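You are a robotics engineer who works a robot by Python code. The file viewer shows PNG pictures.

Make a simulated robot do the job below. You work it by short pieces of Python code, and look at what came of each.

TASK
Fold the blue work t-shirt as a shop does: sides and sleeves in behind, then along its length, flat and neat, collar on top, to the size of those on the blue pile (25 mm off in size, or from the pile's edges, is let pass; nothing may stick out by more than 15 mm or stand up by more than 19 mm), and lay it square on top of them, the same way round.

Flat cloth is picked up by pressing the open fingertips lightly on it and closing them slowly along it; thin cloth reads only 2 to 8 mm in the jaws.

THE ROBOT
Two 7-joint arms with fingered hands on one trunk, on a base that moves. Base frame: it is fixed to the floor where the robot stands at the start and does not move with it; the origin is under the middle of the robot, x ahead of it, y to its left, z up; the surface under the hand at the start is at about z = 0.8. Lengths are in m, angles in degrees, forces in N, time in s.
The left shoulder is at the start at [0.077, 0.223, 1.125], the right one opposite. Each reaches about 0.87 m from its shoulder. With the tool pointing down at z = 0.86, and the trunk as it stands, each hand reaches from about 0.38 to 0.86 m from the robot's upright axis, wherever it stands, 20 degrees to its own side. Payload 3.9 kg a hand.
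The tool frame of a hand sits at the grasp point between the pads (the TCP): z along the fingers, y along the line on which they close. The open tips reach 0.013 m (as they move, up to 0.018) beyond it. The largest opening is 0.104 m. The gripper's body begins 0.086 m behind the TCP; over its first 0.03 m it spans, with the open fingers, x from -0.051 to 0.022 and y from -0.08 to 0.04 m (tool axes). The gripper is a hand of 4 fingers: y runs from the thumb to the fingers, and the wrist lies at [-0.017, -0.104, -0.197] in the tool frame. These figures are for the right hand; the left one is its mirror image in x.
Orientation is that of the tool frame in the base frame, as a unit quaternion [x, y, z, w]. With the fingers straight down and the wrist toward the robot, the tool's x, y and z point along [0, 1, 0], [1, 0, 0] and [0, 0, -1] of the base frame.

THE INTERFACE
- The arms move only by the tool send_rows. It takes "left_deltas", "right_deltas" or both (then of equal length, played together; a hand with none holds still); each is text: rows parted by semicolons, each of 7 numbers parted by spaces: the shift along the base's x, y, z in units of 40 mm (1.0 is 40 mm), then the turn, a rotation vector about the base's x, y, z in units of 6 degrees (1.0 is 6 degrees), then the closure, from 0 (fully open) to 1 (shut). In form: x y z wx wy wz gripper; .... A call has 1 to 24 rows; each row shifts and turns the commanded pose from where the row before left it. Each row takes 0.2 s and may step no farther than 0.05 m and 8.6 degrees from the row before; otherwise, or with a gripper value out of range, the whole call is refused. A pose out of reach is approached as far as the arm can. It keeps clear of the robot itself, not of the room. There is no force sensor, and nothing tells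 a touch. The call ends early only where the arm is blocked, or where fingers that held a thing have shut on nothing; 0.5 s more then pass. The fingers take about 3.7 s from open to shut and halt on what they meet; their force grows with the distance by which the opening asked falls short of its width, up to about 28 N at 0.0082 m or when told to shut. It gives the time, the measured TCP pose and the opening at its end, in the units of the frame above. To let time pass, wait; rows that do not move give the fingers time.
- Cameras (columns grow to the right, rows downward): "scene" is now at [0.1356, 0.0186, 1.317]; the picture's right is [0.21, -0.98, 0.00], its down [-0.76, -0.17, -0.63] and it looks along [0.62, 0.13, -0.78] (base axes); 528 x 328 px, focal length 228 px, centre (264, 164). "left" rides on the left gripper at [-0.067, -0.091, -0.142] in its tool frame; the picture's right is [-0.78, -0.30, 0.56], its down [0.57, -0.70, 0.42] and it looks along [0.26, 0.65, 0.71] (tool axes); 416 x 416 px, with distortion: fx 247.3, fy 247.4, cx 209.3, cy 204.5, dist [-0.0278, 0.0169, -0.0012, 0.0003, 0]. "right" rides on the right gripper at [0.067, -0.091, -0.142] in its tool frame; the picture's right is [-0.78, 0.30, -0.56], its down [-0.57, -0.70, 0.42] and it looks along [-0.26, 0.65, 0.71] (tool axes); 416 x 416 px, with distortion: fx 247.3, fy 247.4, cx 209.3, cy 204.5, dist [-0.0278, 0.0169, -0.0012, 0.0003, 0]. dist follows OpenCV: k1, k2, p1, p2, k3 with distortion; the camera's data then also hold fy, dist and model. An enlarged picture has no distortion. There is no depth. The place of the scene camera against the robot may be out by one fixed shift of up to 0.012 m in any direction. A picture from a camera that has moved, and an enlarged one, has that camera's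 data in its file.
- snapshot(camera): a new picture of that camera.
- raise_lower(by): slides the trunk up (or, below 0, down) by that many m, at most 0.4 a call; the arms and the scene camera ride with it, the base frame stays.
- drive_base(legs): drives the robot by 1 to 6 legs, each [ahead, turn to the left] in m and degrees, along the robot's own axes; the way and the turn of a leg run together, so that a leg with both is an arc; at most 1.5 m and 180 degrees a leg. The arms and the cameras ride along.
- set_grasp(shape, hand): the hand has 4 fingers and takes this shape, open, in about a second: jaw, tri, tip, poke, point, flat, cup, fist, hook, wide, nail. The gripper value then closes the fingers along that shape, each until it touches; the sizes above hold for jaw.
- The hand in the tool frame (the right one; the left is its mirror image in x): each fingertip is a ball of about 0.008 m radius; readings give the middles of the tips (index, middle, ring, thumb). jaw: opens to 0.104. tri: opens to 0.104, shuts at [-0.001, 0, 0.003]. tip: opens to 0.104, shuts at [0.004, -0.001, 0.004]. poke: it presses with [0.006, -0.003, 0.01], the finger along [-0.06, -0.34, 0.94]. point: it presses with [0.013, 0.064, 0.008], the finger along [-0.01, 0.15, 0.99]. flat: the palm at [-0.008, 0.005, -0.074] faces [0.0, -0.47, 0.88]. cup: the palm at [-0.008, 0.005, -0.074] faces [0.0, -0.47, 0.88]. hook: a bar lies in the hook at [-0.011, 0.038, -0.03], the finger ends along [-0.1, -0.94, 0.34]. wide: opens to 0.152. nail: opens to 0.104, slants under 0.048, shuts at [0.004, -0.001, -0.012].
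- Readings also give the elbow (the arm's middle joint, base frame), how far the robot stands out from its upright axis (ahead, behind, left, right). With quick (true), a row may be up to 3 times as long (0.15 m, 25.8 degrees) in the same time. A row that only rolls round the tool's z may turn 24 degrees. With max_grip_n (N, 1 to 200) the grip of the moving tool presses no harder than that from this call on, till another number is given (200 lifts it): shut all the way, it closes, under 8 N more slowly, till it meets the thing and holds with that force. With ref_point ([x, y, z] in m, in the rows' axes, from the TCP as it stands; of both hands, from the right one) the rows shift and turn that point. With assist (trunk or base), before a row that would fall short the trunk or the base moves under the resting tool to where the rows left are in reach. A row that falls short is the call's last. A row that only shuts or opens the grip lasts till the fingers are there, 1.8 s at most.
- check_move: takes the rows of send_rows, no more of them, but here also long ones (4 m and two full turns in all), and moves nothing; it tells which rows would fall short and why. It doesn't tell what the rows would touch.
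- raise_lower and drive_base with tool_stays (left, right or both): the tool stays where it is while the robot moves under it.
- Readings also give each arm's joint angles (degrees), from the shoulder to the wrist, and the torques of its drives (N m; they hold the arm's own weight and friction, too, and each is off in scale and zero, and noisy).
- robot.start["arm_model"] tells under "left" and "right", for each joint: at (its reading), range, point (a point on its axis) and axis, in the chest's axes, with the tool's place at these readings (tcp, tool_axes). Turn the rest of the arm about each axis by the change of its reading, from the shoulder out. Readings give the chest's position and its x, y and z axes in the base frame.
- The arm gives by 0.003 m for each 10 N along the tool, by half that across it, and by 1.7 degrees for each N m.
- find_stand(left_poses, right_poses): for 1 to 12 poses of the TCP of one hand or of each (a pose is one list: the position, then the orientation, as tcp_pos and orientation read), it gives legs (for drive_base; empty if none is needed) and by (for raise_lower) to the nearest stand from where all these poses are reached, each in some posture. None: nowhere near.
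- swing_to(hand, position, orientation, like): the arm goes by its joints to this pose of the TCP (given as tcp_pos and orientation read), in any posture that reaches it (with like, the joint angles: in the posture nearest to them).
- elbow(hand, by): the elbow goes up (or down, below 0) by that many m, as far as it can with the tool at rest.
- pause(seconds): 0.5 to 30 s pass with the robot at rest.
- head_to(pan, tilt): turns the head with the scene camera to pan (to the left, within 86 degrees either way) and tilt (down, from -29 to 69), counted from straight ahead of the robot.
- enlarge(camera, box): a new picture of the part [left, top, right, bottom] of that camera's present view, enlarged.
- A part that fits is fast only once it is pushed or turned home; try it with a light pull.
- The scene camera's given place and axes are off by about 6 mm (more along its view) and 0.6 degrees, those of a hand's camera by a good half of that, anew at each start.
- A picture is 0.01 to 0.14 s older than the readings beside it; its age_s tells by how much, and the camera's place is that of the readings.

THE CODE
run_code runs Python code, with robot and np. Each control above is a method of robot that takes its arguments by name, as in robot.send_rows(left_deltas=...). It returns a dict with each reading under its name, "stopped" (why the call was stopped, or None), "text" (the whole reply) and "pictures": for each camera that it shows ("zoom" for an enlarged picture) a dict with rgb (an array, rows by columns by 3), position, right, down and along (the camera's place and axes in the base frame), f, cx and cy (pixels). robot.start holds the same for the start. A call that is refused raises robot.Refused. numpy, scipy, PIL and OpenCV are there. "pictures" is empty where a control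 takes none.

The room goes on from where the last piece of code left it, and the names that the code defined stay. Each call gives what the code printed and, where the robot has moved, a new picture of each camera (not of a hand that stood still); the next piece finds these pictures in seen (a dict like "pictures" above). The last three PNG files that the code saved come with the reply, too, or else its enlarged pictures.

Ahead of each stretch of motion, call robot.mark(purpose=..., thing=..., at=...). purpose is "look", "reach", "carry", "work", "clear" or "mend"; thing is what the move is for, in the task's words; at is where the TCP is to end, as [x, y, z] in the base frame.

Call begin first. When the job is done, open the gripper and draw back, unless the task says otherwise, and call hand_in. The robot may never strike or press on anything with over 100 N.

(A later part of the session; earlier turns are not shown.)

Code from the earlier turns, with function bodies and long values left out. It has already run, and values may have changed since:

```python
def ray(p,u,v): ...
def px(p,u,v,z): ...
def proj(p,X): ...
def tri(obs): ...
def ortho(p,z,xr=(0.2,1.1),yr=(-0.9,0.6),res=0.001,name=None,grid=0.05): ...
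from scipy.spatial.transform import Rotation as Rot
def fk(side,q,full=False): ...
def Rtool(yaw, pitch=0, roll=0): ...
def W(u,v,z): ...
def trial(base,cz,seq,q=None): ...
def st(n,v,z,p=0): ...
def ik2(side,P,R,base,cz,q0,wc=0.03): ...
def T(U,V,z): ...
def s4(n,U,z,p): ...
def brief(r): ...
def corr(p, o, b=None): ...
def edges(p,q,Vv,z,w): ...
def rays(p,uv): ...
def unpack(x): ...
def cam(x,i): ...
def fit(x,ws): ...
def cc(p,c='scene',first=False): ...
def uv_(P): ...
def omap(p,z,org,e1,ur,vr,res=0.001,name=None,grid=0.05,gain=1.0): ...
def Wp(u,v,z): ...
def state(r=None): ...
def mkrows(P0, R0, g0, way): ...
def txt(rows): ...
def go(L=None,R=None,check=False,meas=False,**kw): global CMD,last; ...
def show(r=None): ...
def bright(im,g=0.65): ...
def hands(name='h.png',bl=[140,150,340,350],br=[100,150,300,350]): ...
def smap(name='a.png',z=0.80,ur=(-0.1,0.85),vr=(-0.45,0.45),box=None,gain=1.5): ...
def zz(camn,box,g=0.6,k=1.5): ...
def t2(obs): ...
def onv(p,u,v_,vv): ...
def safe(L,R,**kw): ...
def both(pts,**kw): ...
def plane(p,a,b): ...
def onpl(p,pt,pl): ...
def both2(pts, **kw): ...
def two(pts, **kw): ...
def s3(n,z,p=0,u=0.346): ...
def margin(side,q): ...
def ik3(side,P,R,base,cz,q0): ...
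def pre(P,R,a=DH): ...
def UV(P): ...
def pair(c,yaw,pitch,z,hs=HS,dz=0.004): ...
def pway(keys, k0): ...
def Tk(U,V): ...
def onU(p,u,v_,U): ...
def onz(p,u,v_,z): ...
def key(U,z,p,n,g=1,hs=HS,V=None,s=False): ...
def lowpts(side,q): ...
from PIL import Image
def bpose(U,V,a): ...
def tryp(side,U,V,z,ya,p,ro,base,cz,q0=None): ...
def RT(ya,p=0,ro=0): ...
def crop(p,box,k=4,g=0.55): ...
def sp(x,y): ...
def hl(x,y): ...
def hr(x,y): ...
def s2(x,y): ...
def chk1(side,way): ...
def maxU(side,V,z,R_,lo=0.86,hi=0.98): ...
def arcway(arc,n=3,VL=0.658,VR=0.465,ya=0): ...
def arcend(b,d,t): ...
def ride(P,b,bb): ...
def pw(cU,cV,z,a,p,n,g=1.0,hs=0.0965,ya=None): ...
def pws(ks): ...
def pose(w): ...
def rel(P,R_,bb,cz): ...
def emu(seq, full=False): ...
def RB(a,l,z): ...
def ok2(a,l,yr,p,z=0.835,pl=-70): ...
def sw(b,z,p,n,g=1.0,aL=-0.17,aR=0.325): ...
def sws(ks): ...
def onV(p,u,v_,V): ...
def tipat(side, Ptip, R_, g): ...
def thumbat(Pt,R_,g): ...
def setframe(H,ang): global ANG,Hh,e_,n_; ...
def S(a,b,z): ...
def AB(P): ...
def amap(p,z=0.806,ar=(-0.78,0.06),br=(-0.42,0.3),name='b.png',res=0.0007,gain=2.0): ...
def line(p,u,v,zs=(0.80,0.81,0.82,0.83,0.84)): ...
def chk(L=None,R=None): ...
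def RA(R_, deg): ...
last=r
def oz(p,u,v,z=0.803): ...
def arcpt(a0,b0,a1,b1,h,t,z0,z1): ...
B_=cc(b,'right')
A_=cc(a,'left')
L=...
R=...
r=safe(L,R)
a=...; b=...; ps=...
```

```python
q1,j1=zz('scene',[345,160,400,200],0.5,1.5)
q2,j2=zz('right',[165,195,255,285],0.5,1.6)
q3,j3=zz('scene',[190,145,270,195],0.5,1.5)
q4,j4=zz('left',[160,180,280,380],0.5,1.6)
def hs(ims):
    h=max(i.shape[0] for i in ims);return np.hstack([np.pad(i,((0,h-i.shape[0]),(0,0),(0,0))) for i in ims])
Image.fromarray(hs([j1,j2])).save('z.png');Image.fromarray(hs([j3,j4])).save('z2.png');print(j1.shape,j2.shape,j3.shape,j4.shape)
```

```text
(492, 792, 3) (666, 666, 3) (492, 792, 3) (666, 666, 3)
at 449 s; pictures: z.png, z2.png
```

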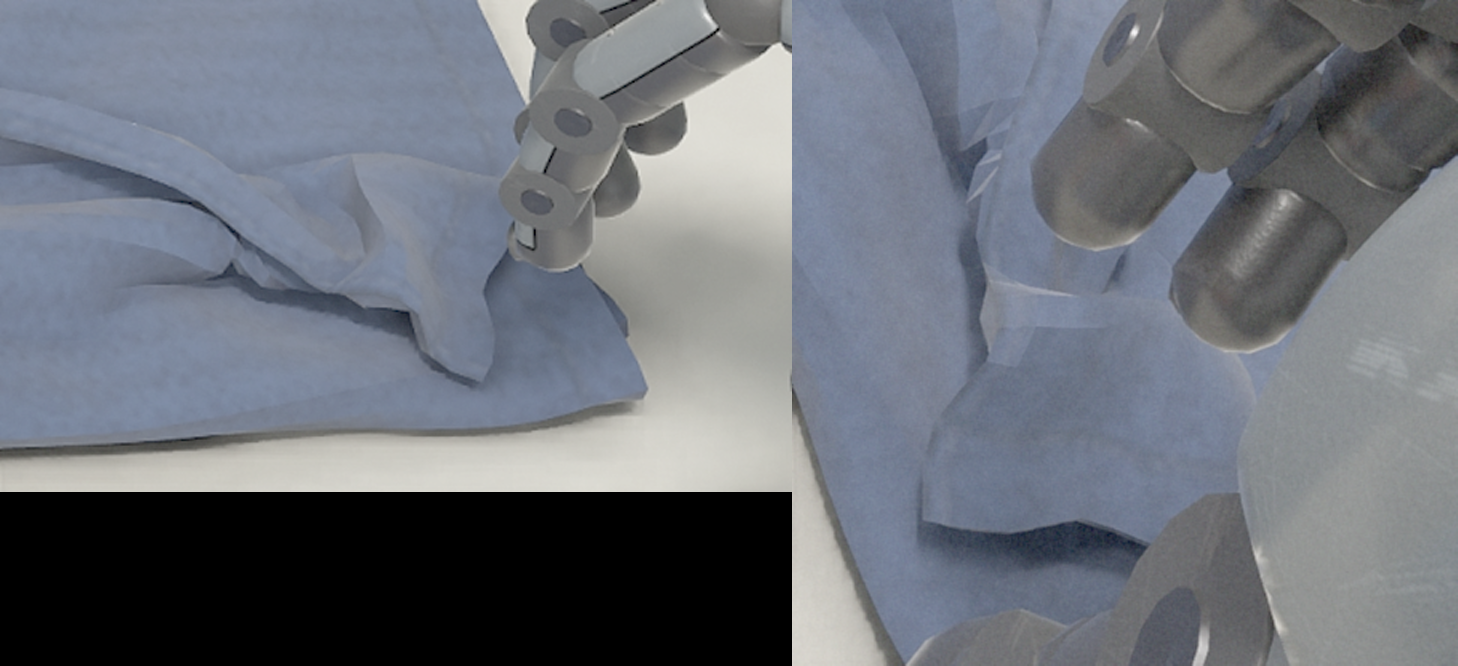

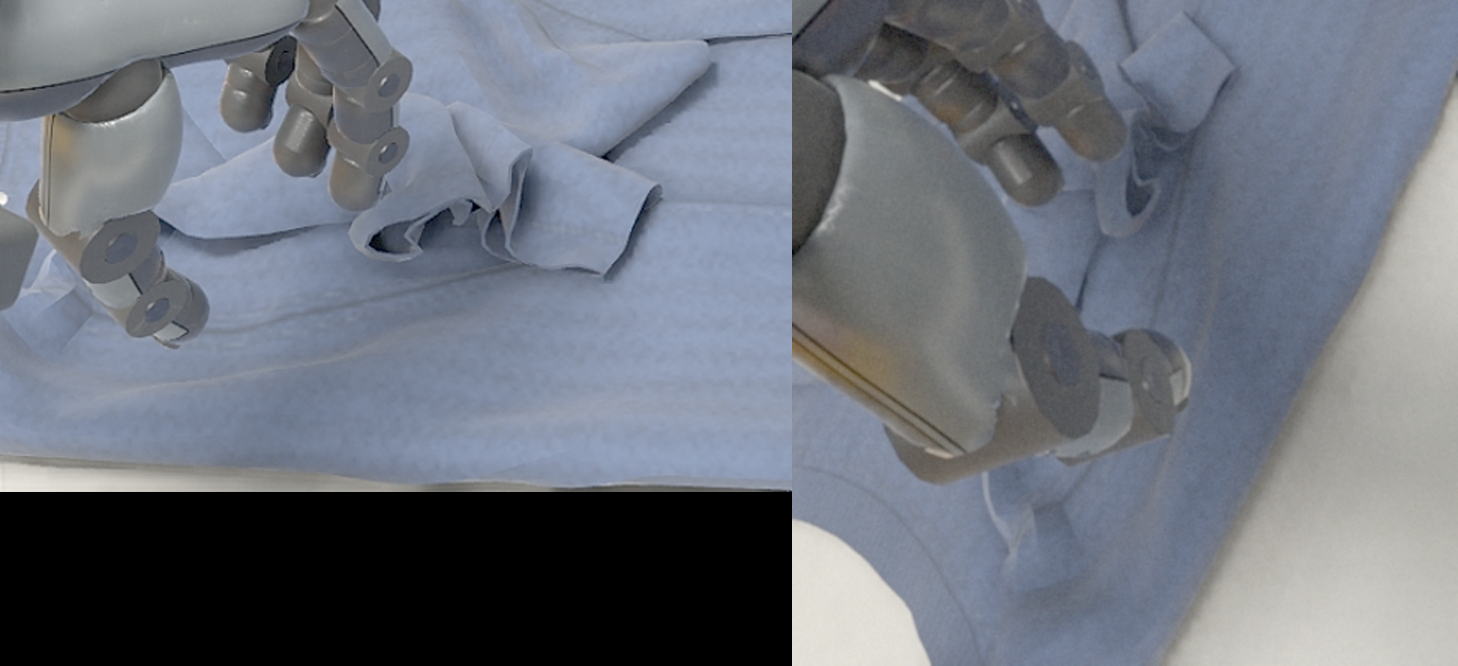

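```python
Q1,Q2,Q3,Q4=cc(q1),cc(q2,'right'),cc(q3),cc(q4,'left')
for nm,obs in dict(hemtip=[(Q1,485/1.5,381/1.5),(Q2,130/1.6,521/1.6)],hemridge=[(Q1,408/1.5,312/1.5),(Q2,198/1.6,362/1.6)],
   cufftip=[(Q3,352/1.5,235/1.5),(Q4,(1108-792)/1.6,236/1.6)],under1=[(Q3,606/1.5,276/1.5),(Q4,(1233-792)/1.6,70/1.6)],under2=[(Q3,660/1.5,190/1.5),(Q4,(1185-792)/1.6,12/1.6)],
   ridge=[(Q3,529/1.5,150/1.5),(Q4,(1137-792)/1.6,110/1.6)]).items():
    X,e=tri(obs);print(nm,AB(X[None]),e)
```

```text
hemtip [[-0.057  -0.1264  0.8211]] [array([-0.3, -4.8]), array([-7.2,  2.9])]
hemridge [[-0.0745 -0.1133  0.8306]] [array([ 0.2, -5.1]), array([-7.7,  2.6])]
cufftip [[-0.5167 -0.0599  0.8296]] [array([-0.1, -1.8]), array([1.4, 0.6])]
under1 [[-0.4371 -0.0581  0.8095]] [array([ 0.1, -2.1]), array([1.5, 0.8])]
under2 [[-0.4207 -0.0291  0.8189]] [array([-0.2, -1.6]), array([1.1, 0.4])]
ridge [[-0.4645 -0.0179  0.8145]] [array([ 0.8, 12.8]), array([-8.9, -4.1])]
at 449 s; pictures: none, as the robot has not moved
```

```python
RL=RT(82,25);RR=RT(82,25);g=0.12
tl=lambda a,b,z,n:(thumbat(S(a,b,z),RL,g),RL,g,n)
tr=lambda a,b,z,n:(thumbat(S(a,b,z),RR,g),RR,g,n)
L=[tl(-0.497,-0.105,0.86,9),tl(-0.497,-0.095,0.8175,4)]
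R=[tr(-0.078,-0.155,0.86,9),tr(-0.075,-0.145,0.8205,4)]
robot.mark(purpose='reach',thing='turned-back cuff and hem corner of the blue work t-shirt',at=list(map(float,L[-1][0])))
r=safe(L,R)
if r:
    p2,i2=zz('scene',[160,110,410,220],0.5,3.0);Image.fromarray(i2).save('z.png')
    a,b=hands('h.png',bl=[130,160,350,380],br=[70,160,290,380])
```

```text
left uv [0.2725 0.0604] z 0.8449 err [-2.6 -0.4  1.9] [-0.1 -0.1 -0.3] w 0.0908 q [14.0, 28.1, -40.4, 107.2, -17.8, -55.7, 57.2] tq [11.5, 0.45, 5.11, 7.54, -1.11, 0.65, 0.05]
   tips [[-0.0115, 0.0546, 0.0039], [0.0111, 0.0522, 0.0046], [0.0343, 0.0536, -0.0002], [0.0005, -0.0552, 0.0032]] tip z [0.8645 0.8628 0.8677 0.8186]
right uv [ 0.6744 -0.0743] z 0.8464 err [-1.4  0.7  0.4] [ 0.  -0.2 -0. ] w 0.0928 q [-6.9, 64.4, -25.4, 117.4, -10.5, -37.8, 75.9] tq [7.92, 7.83, 9.24, 4.14, -0.93, 0.33, 0.05]
   tips [[0.0119, 0.053, 0.0047], [-0.0113, 0.0527, 0.0039], [-0.0348, 0.0535, -0.0003], [0.0001, -0.0541, 0.0039]] tip z [0.8647 0.8653 0.8695 0.8198]
t 452.9 chest [0.1465, 0.0168, 1.1635] [0.1453, 0.0151, 12.1]
at 453 s; pictures: scene, right, left, z.png, h.png
```

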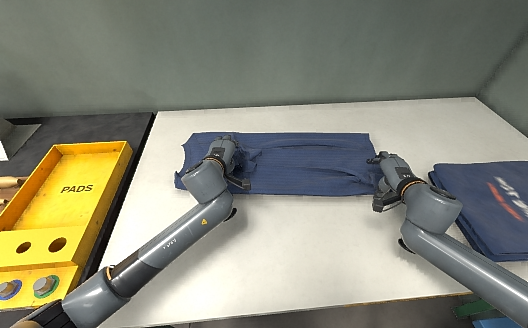

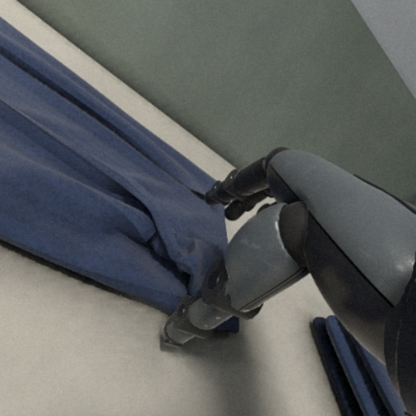

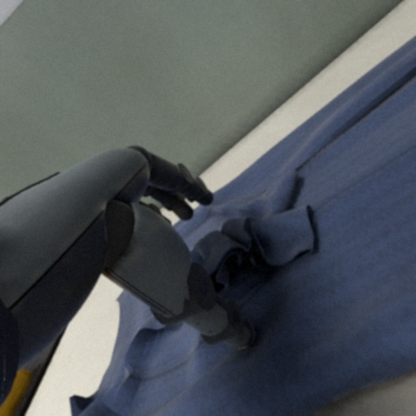

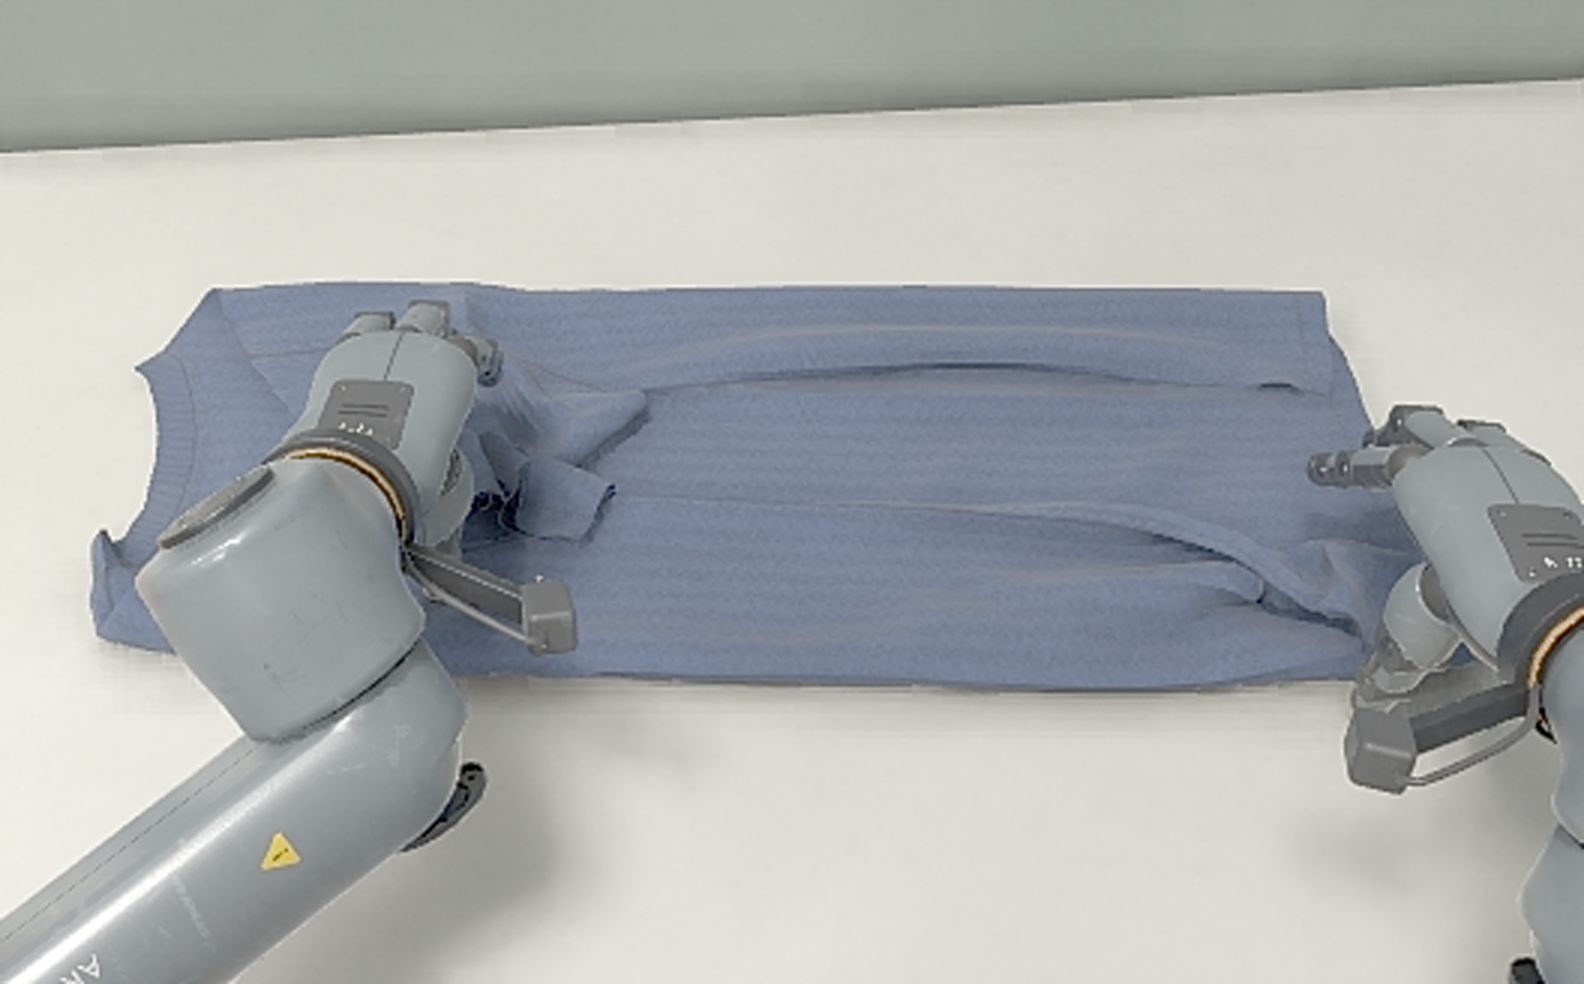

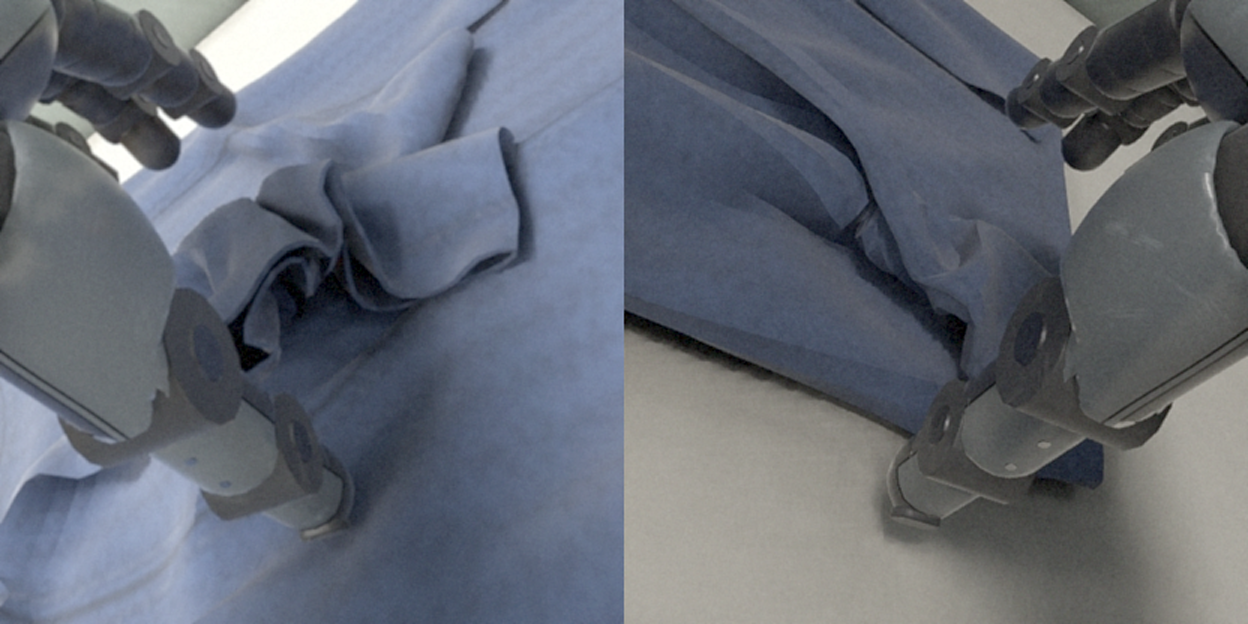

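```python
L=[tl(-0.499,-0.05,0.820,3),tl(-0.503,-0.02,0.836,3),tl(-0.508,0.015,0.843,3)]
R=[tr(-0.062,-0.115,0.8235,3),tr(-0.05,-0.085,0.827,3),tr(-0.04,-0.06,0.83,3)]
robot.mark(purpose='work',thing='turned-back cuff and hem corner of the blue work t-shirt',at=list(map(float,thumbat(S(-0.53,0.09,0.828),RL,g))))
r=safe(L,R)
if r:
    p2,i2=zz('scene',[160,110,410,220],0.5,3.0);Image.fromarray(i2).save('z.png')
    a,b=hands('h.png',bl=[110,130,390,410],br=[30,130,310,410])
```

```text
left uv [0.2837 0.1715] z 0.8697 err [-1.7  0.7  1.2] [0.1 0.1 0.2] w 0.0908 q [31.1, 25.1, -37.6, 87.3, -6.7, -50.4, 53.2] tq [14.57, 1.77, 6.08, 7.41, -1.23, 0.78, 0.11]
   tips [[-0.0115, 0.0546, 0.0039], [0.0111, 0.0522, 0.0046], [0.0343, 0.0536, -0.0002], [0.0005, -0.0552, 0.0032]] tip z [0.8891 0.8876 0.8926 0.8435]
right uv [0.7262 0.001 ] z 0.8558 err [-2.   0.5  0.3] [-0.  -0.1  0.1] w 0.0928 q [10.2, 64.4, -32.0, 102.2, 1.7, -32.5, 69.9] tq [10.69, 9.83, 10.91, 3.56, -0.98, 0.37, 0.15]
   tips [[0.0119, 0.053, 0.0047], [-0.0113, 0.0527, 0.0039], [-0.0348, 0.0535, -0.0003], [0.0001, -0.0541, 0.0039]] tip z [0.874  0.8746 0.8788 0.8293]
t 455.2 chest [0.1467, 0.0168, 1.163] [0.1453, 0.0151, 12.1]
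at 455 s; pictures: scene, right, left, z.png, h.png
```

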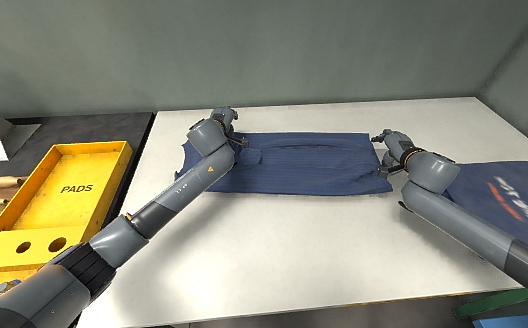

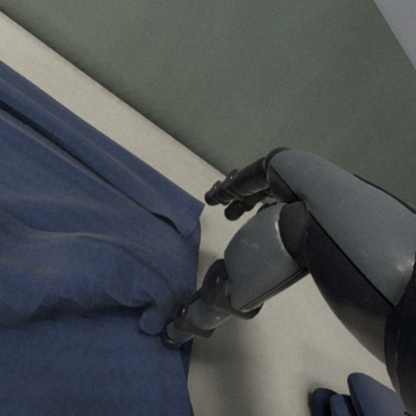

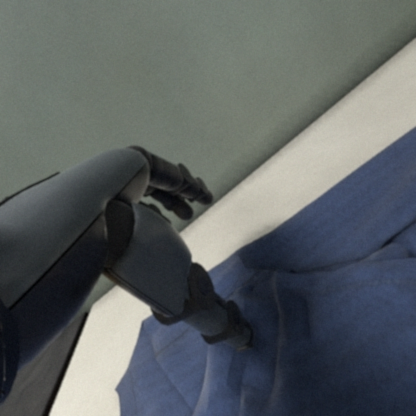

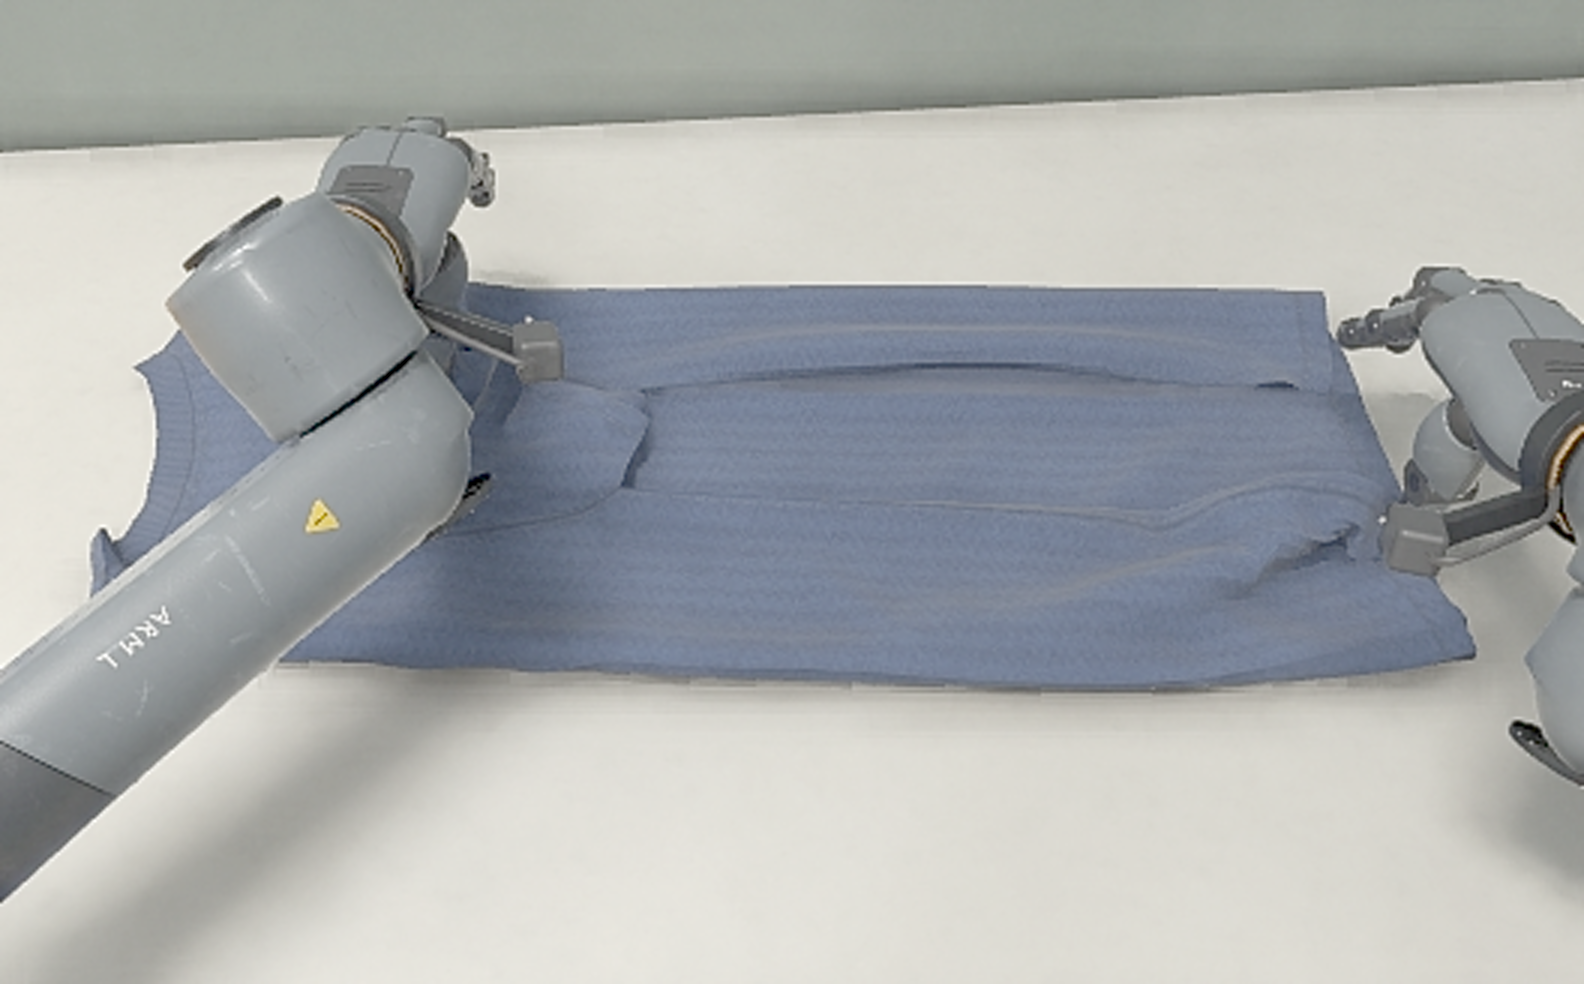

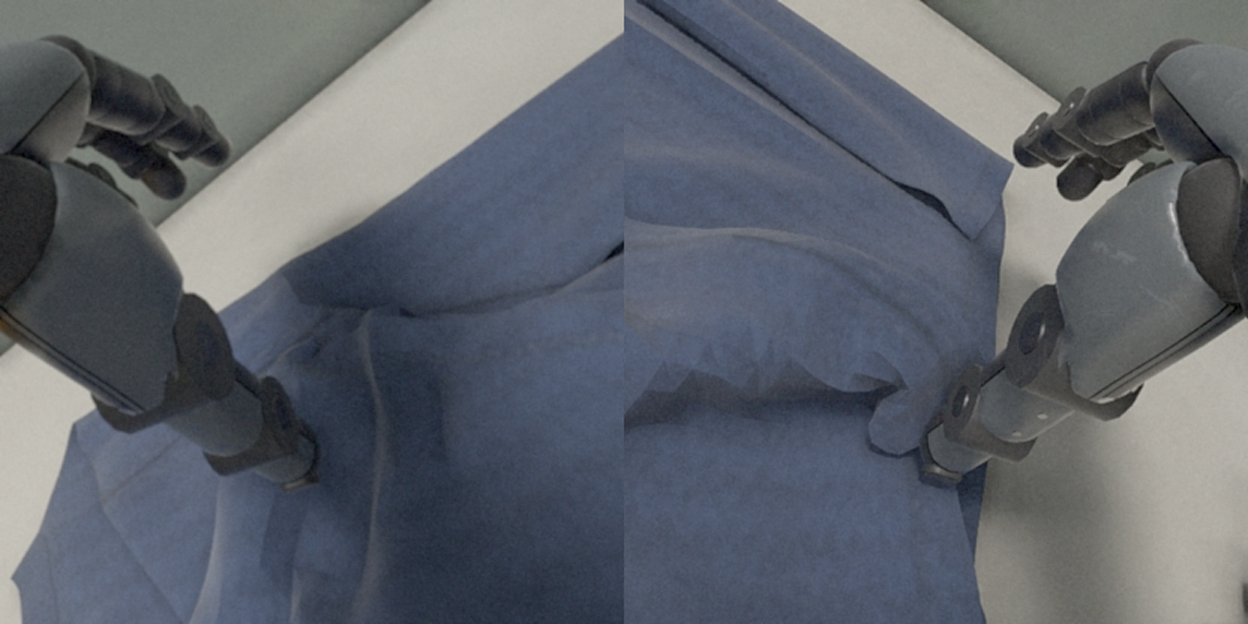

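```python
q1,j1=zz('scene',[335,155,400,200],0.5,1.6)
q2,j2=zz('right',[60,230,230,400],0.5,2.0)
Image.fromarray(hs([j1,j2])).save('z.png')
ps,is_=zz('scene',[120,80,440,318],0.5,2.6);amap(ps,br=(-0.26,0.22))
```

```text
at 455 s; pictures: z.png, b.png
```

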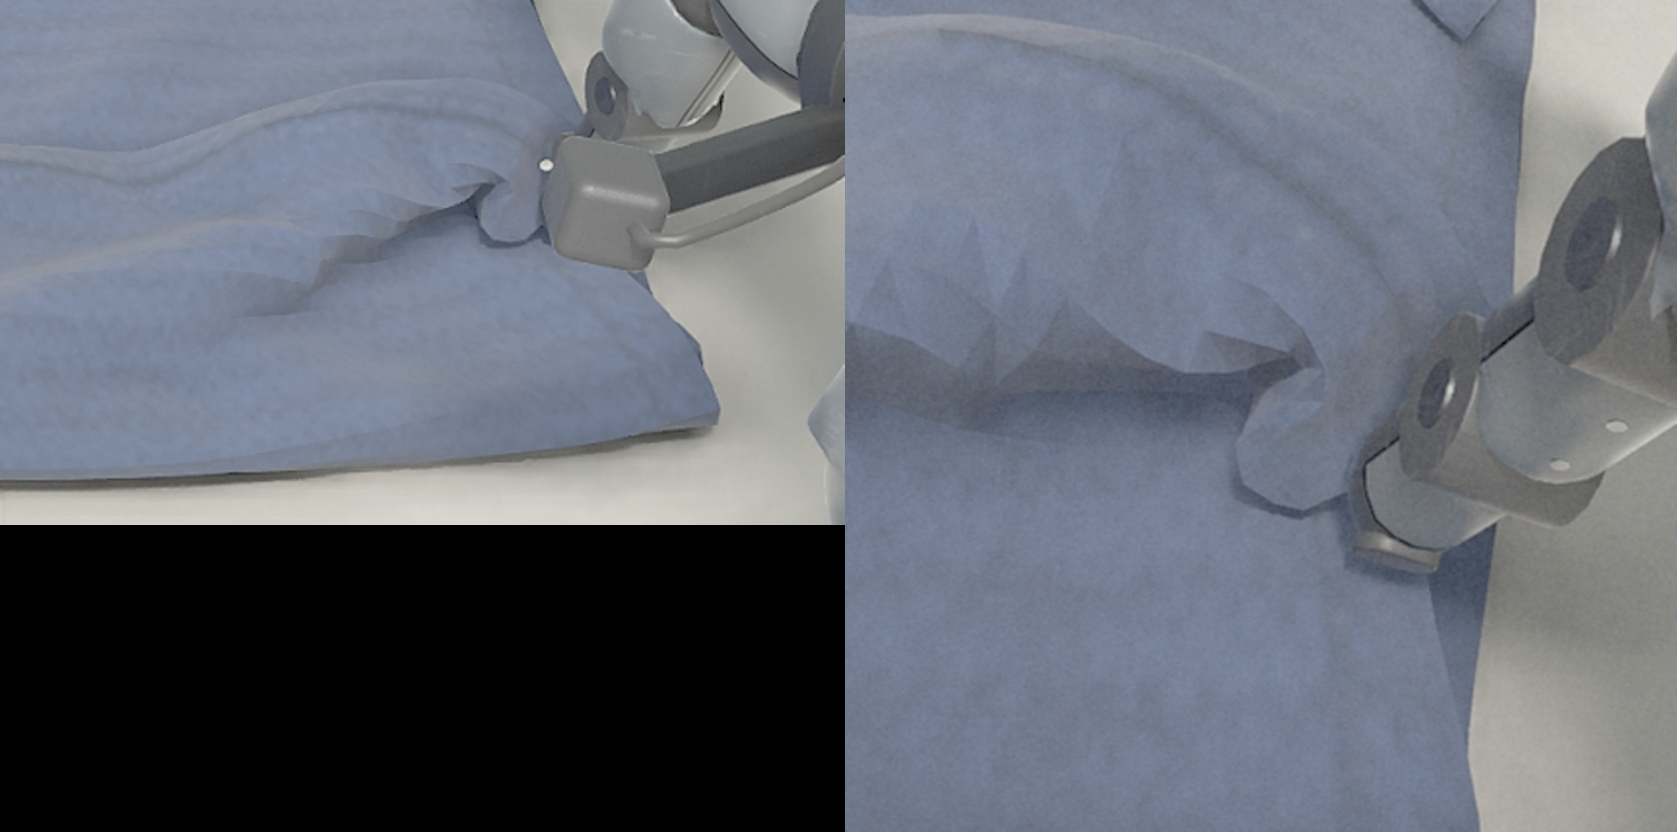

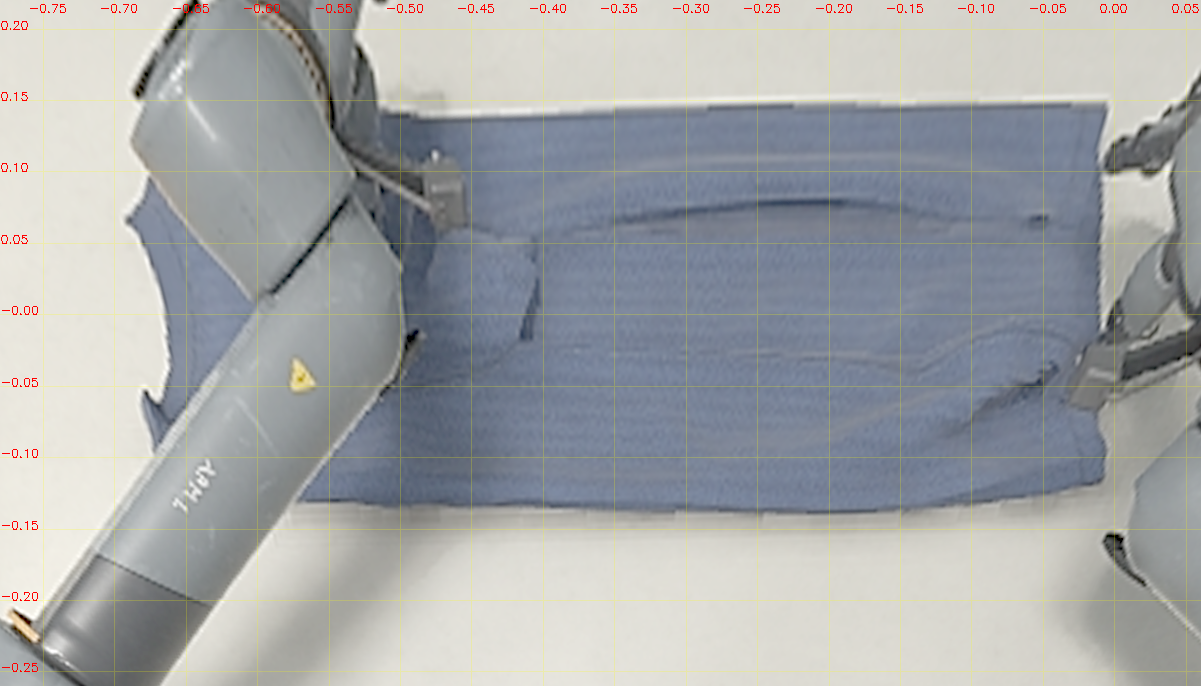

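```python
Q1,Q2=cc(q1),cc(q2,'right')
for nm,obs in dict(tip=[(Q1,512/1.6,243/1.6),(Q2,455/2,512/2)],notch=[(Q1,503/1.6,182/1.6),(Q2,470/2,365/2)],tipl=[(Q1,480/1.6,222/1.6),(Q2,392/2,460/2)]).items():
    X,e=tri(obs);print(nm,AB(X[None]),e)
P=np.array(last['right_tcp_pos']);R_=Rot.from_quat(last['right_orientation']).as_matrix();th=P+R_@np.array(last['right_fingertips'][3]);print(AB(th[None]),proj(Q2,th[None])*2+[845,0])
```

```text
tip [[-0.0388 -0.0524  0.7973]] [array([0., 0.]), array([-0., -0.])]
notch [[-0.0626 -0.0681  0.8424]] [array([-0.2, -1.9]), array([-1.5,  3.6])]
tipl [[-0.0605 -0.0665  0.8223]] [array([0.7, 1. ]), array([-0.1, -2.3])]
[[-0.0408 -0.0617  0.8293]] [[1410.3261  455.4424]]
at 455 s; pictures: none, as the robot has not moved
```

```python
RR=RT(58,25)
R=[(thumbat(S(-0.045,-0.075,0.852),RT(75,25),g),RT(75,25),g,2),tr(-0.083,-0.087,0.845,3),tr(-0.083,-0.085,0.8205,3),tr(-0.045,-0.062,0.823,4),tr(-0.01,-0.04,0.825,3),tr(0.02,-0.025,0.83,3),tr(0.03,-0.025,0.86,2)]
L=[(S(-0.54,0.04,0.905),RT(72,18),0.2,3),(S(-0.69,-0.03,0.92),RT(40,5),0.45,7),(S(-0.69,-0.03,0.92),RT(40,5),0.45,10)]
robot.mark(purpose='work',thing='turned-back hem corner of the blue work t-shirt',at=list(map(float,R[-2][0])))
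r=safe(L,R)
if r:
    ps,is_=zz('scene',[120,80,440,318],0.5,2.6);amap(ps,br=(-0.26,0.22))
    p2,i2=zz('scene',[160,110,410,220],0.5,3.0);Image.fromarray(i2).save('z.png')
    a,b=hands('h.png',bl=[116,50,416,350],br=[0,116,300,416])
```

```text
left uv [0.0846 0.1181] z 0.9209 err [-2.6  0.   0.9] [-0.2 -0.  -0.1] w 0.0568 q [31.3, 64.4, -23.8, 97.4, 85.8, -60.3, -21.6] tq [14.25, 9.39, 9.21, 3.17, -0.51, 0.78, 0.09]
   tips [[-0.0104, 0.0357, 0.0043], [0.0109, 0.0364, 0.0033], [0.033, 0.0365, 0.0], [-0.0004, -0.0374, 0.0028]] tip z [0.9198 0.9208 0.9241 0.9148]
right uv [0.8199 0.0127] z 0.8862 err [-1.1  0.6  0.7] [ 0.1 -0.3 -0.1] w 0.0928 q [17.3, 59.9, -29.3, 93.8, 0.9, -51.2, 76.6] tq [13.45, 10.26, 10.64, 3.15, -1.18, 0.14, 0.11]
   tips [[0.0119, 0.053, 0.0047], [-0.0113, 0.0527, 0.0039], [-0.0348, 0.0535, -0.0003], [0.0001, -0.0541, 0.0039]] tip z [0.9046 0.9051 0.9092 0.8596]
t 459.8 chest [0.1465, 0.0169, 1.1638] [0.1453, 0.0151, 12.1]
at 460 s; pictures: scene, right, left, b.png, z.png, h.png
```

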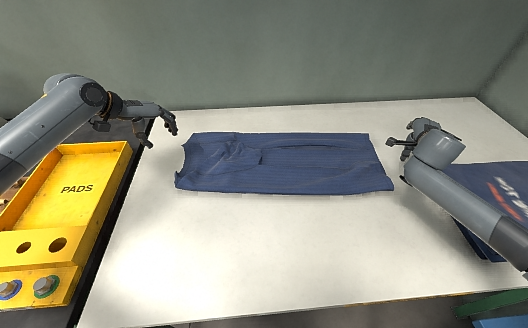

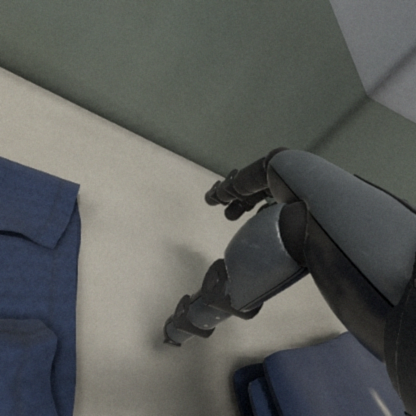

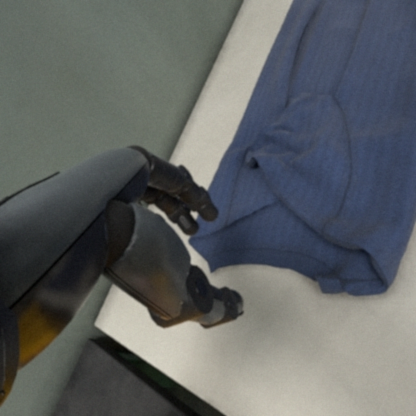

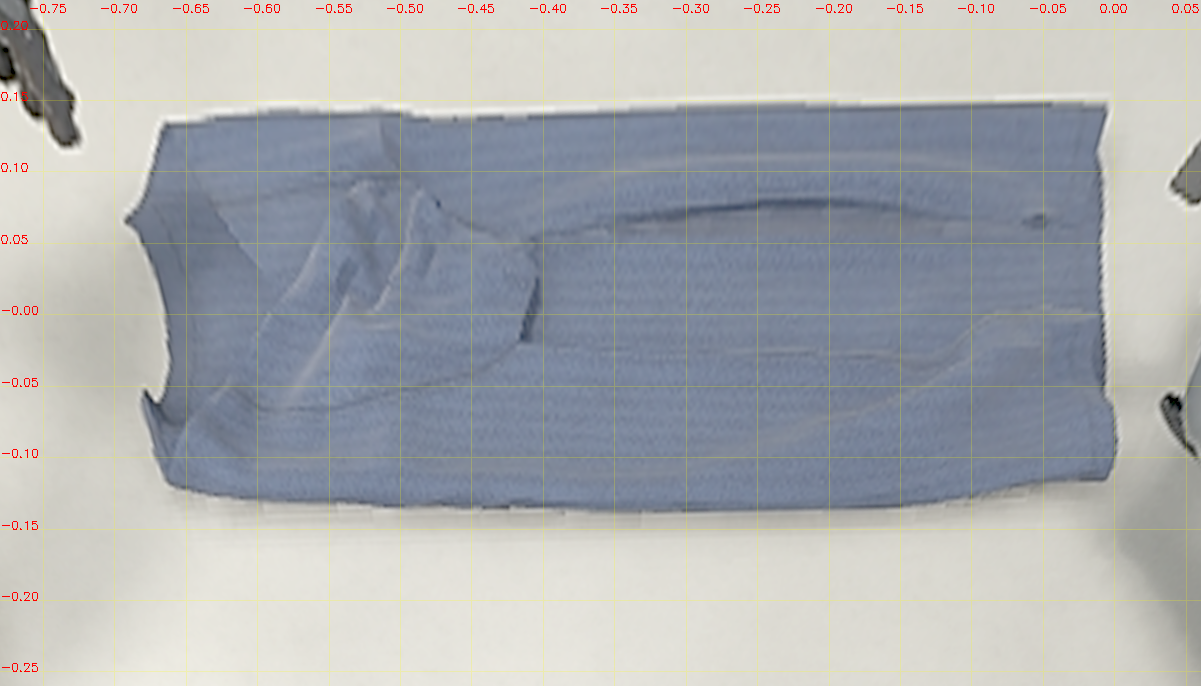

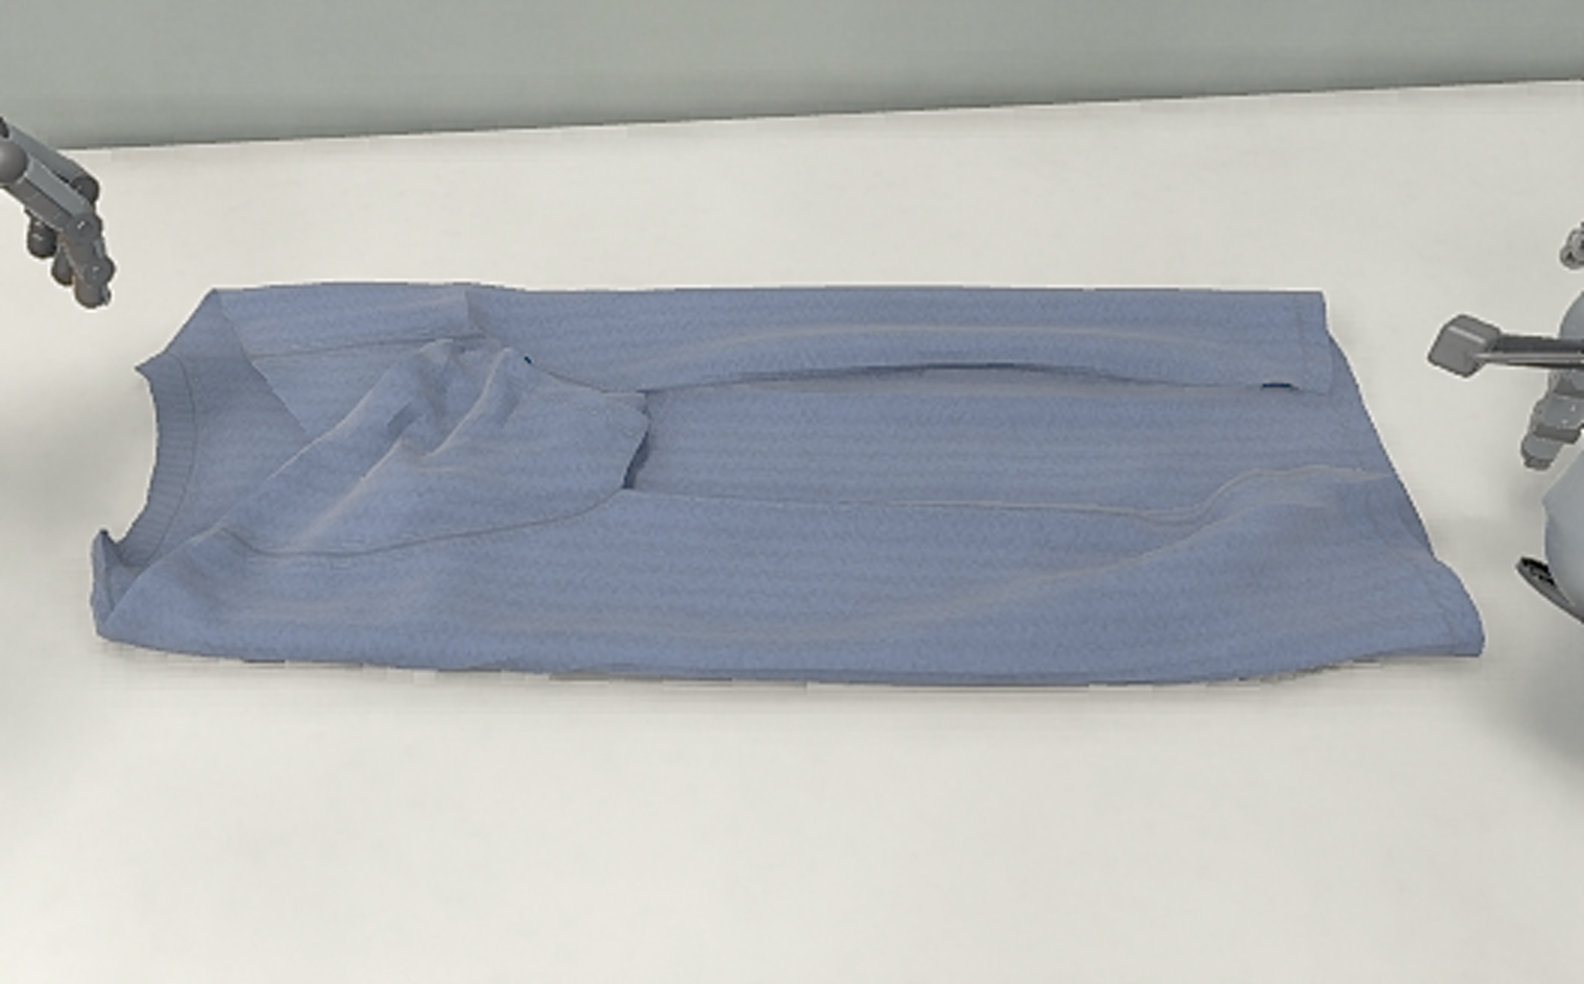

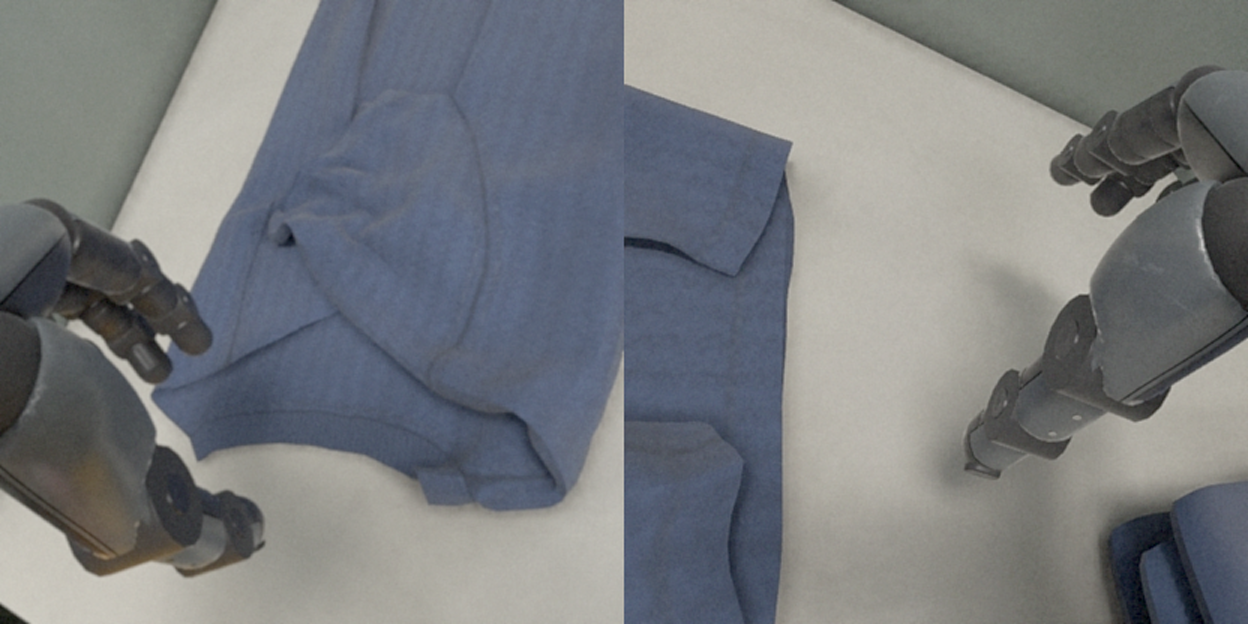

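```python
q1,j1=zz('scene',[165,125,275,200],0.5,3.0)
q2,j2=zz('left',[180,90,400,310],0.5,3.0)
Image.fromarray(j1).save('z.png');Image.fromarray(j2).save('z2.png')
```

```text
at 460 s; pictures: z.png, z2.png
```

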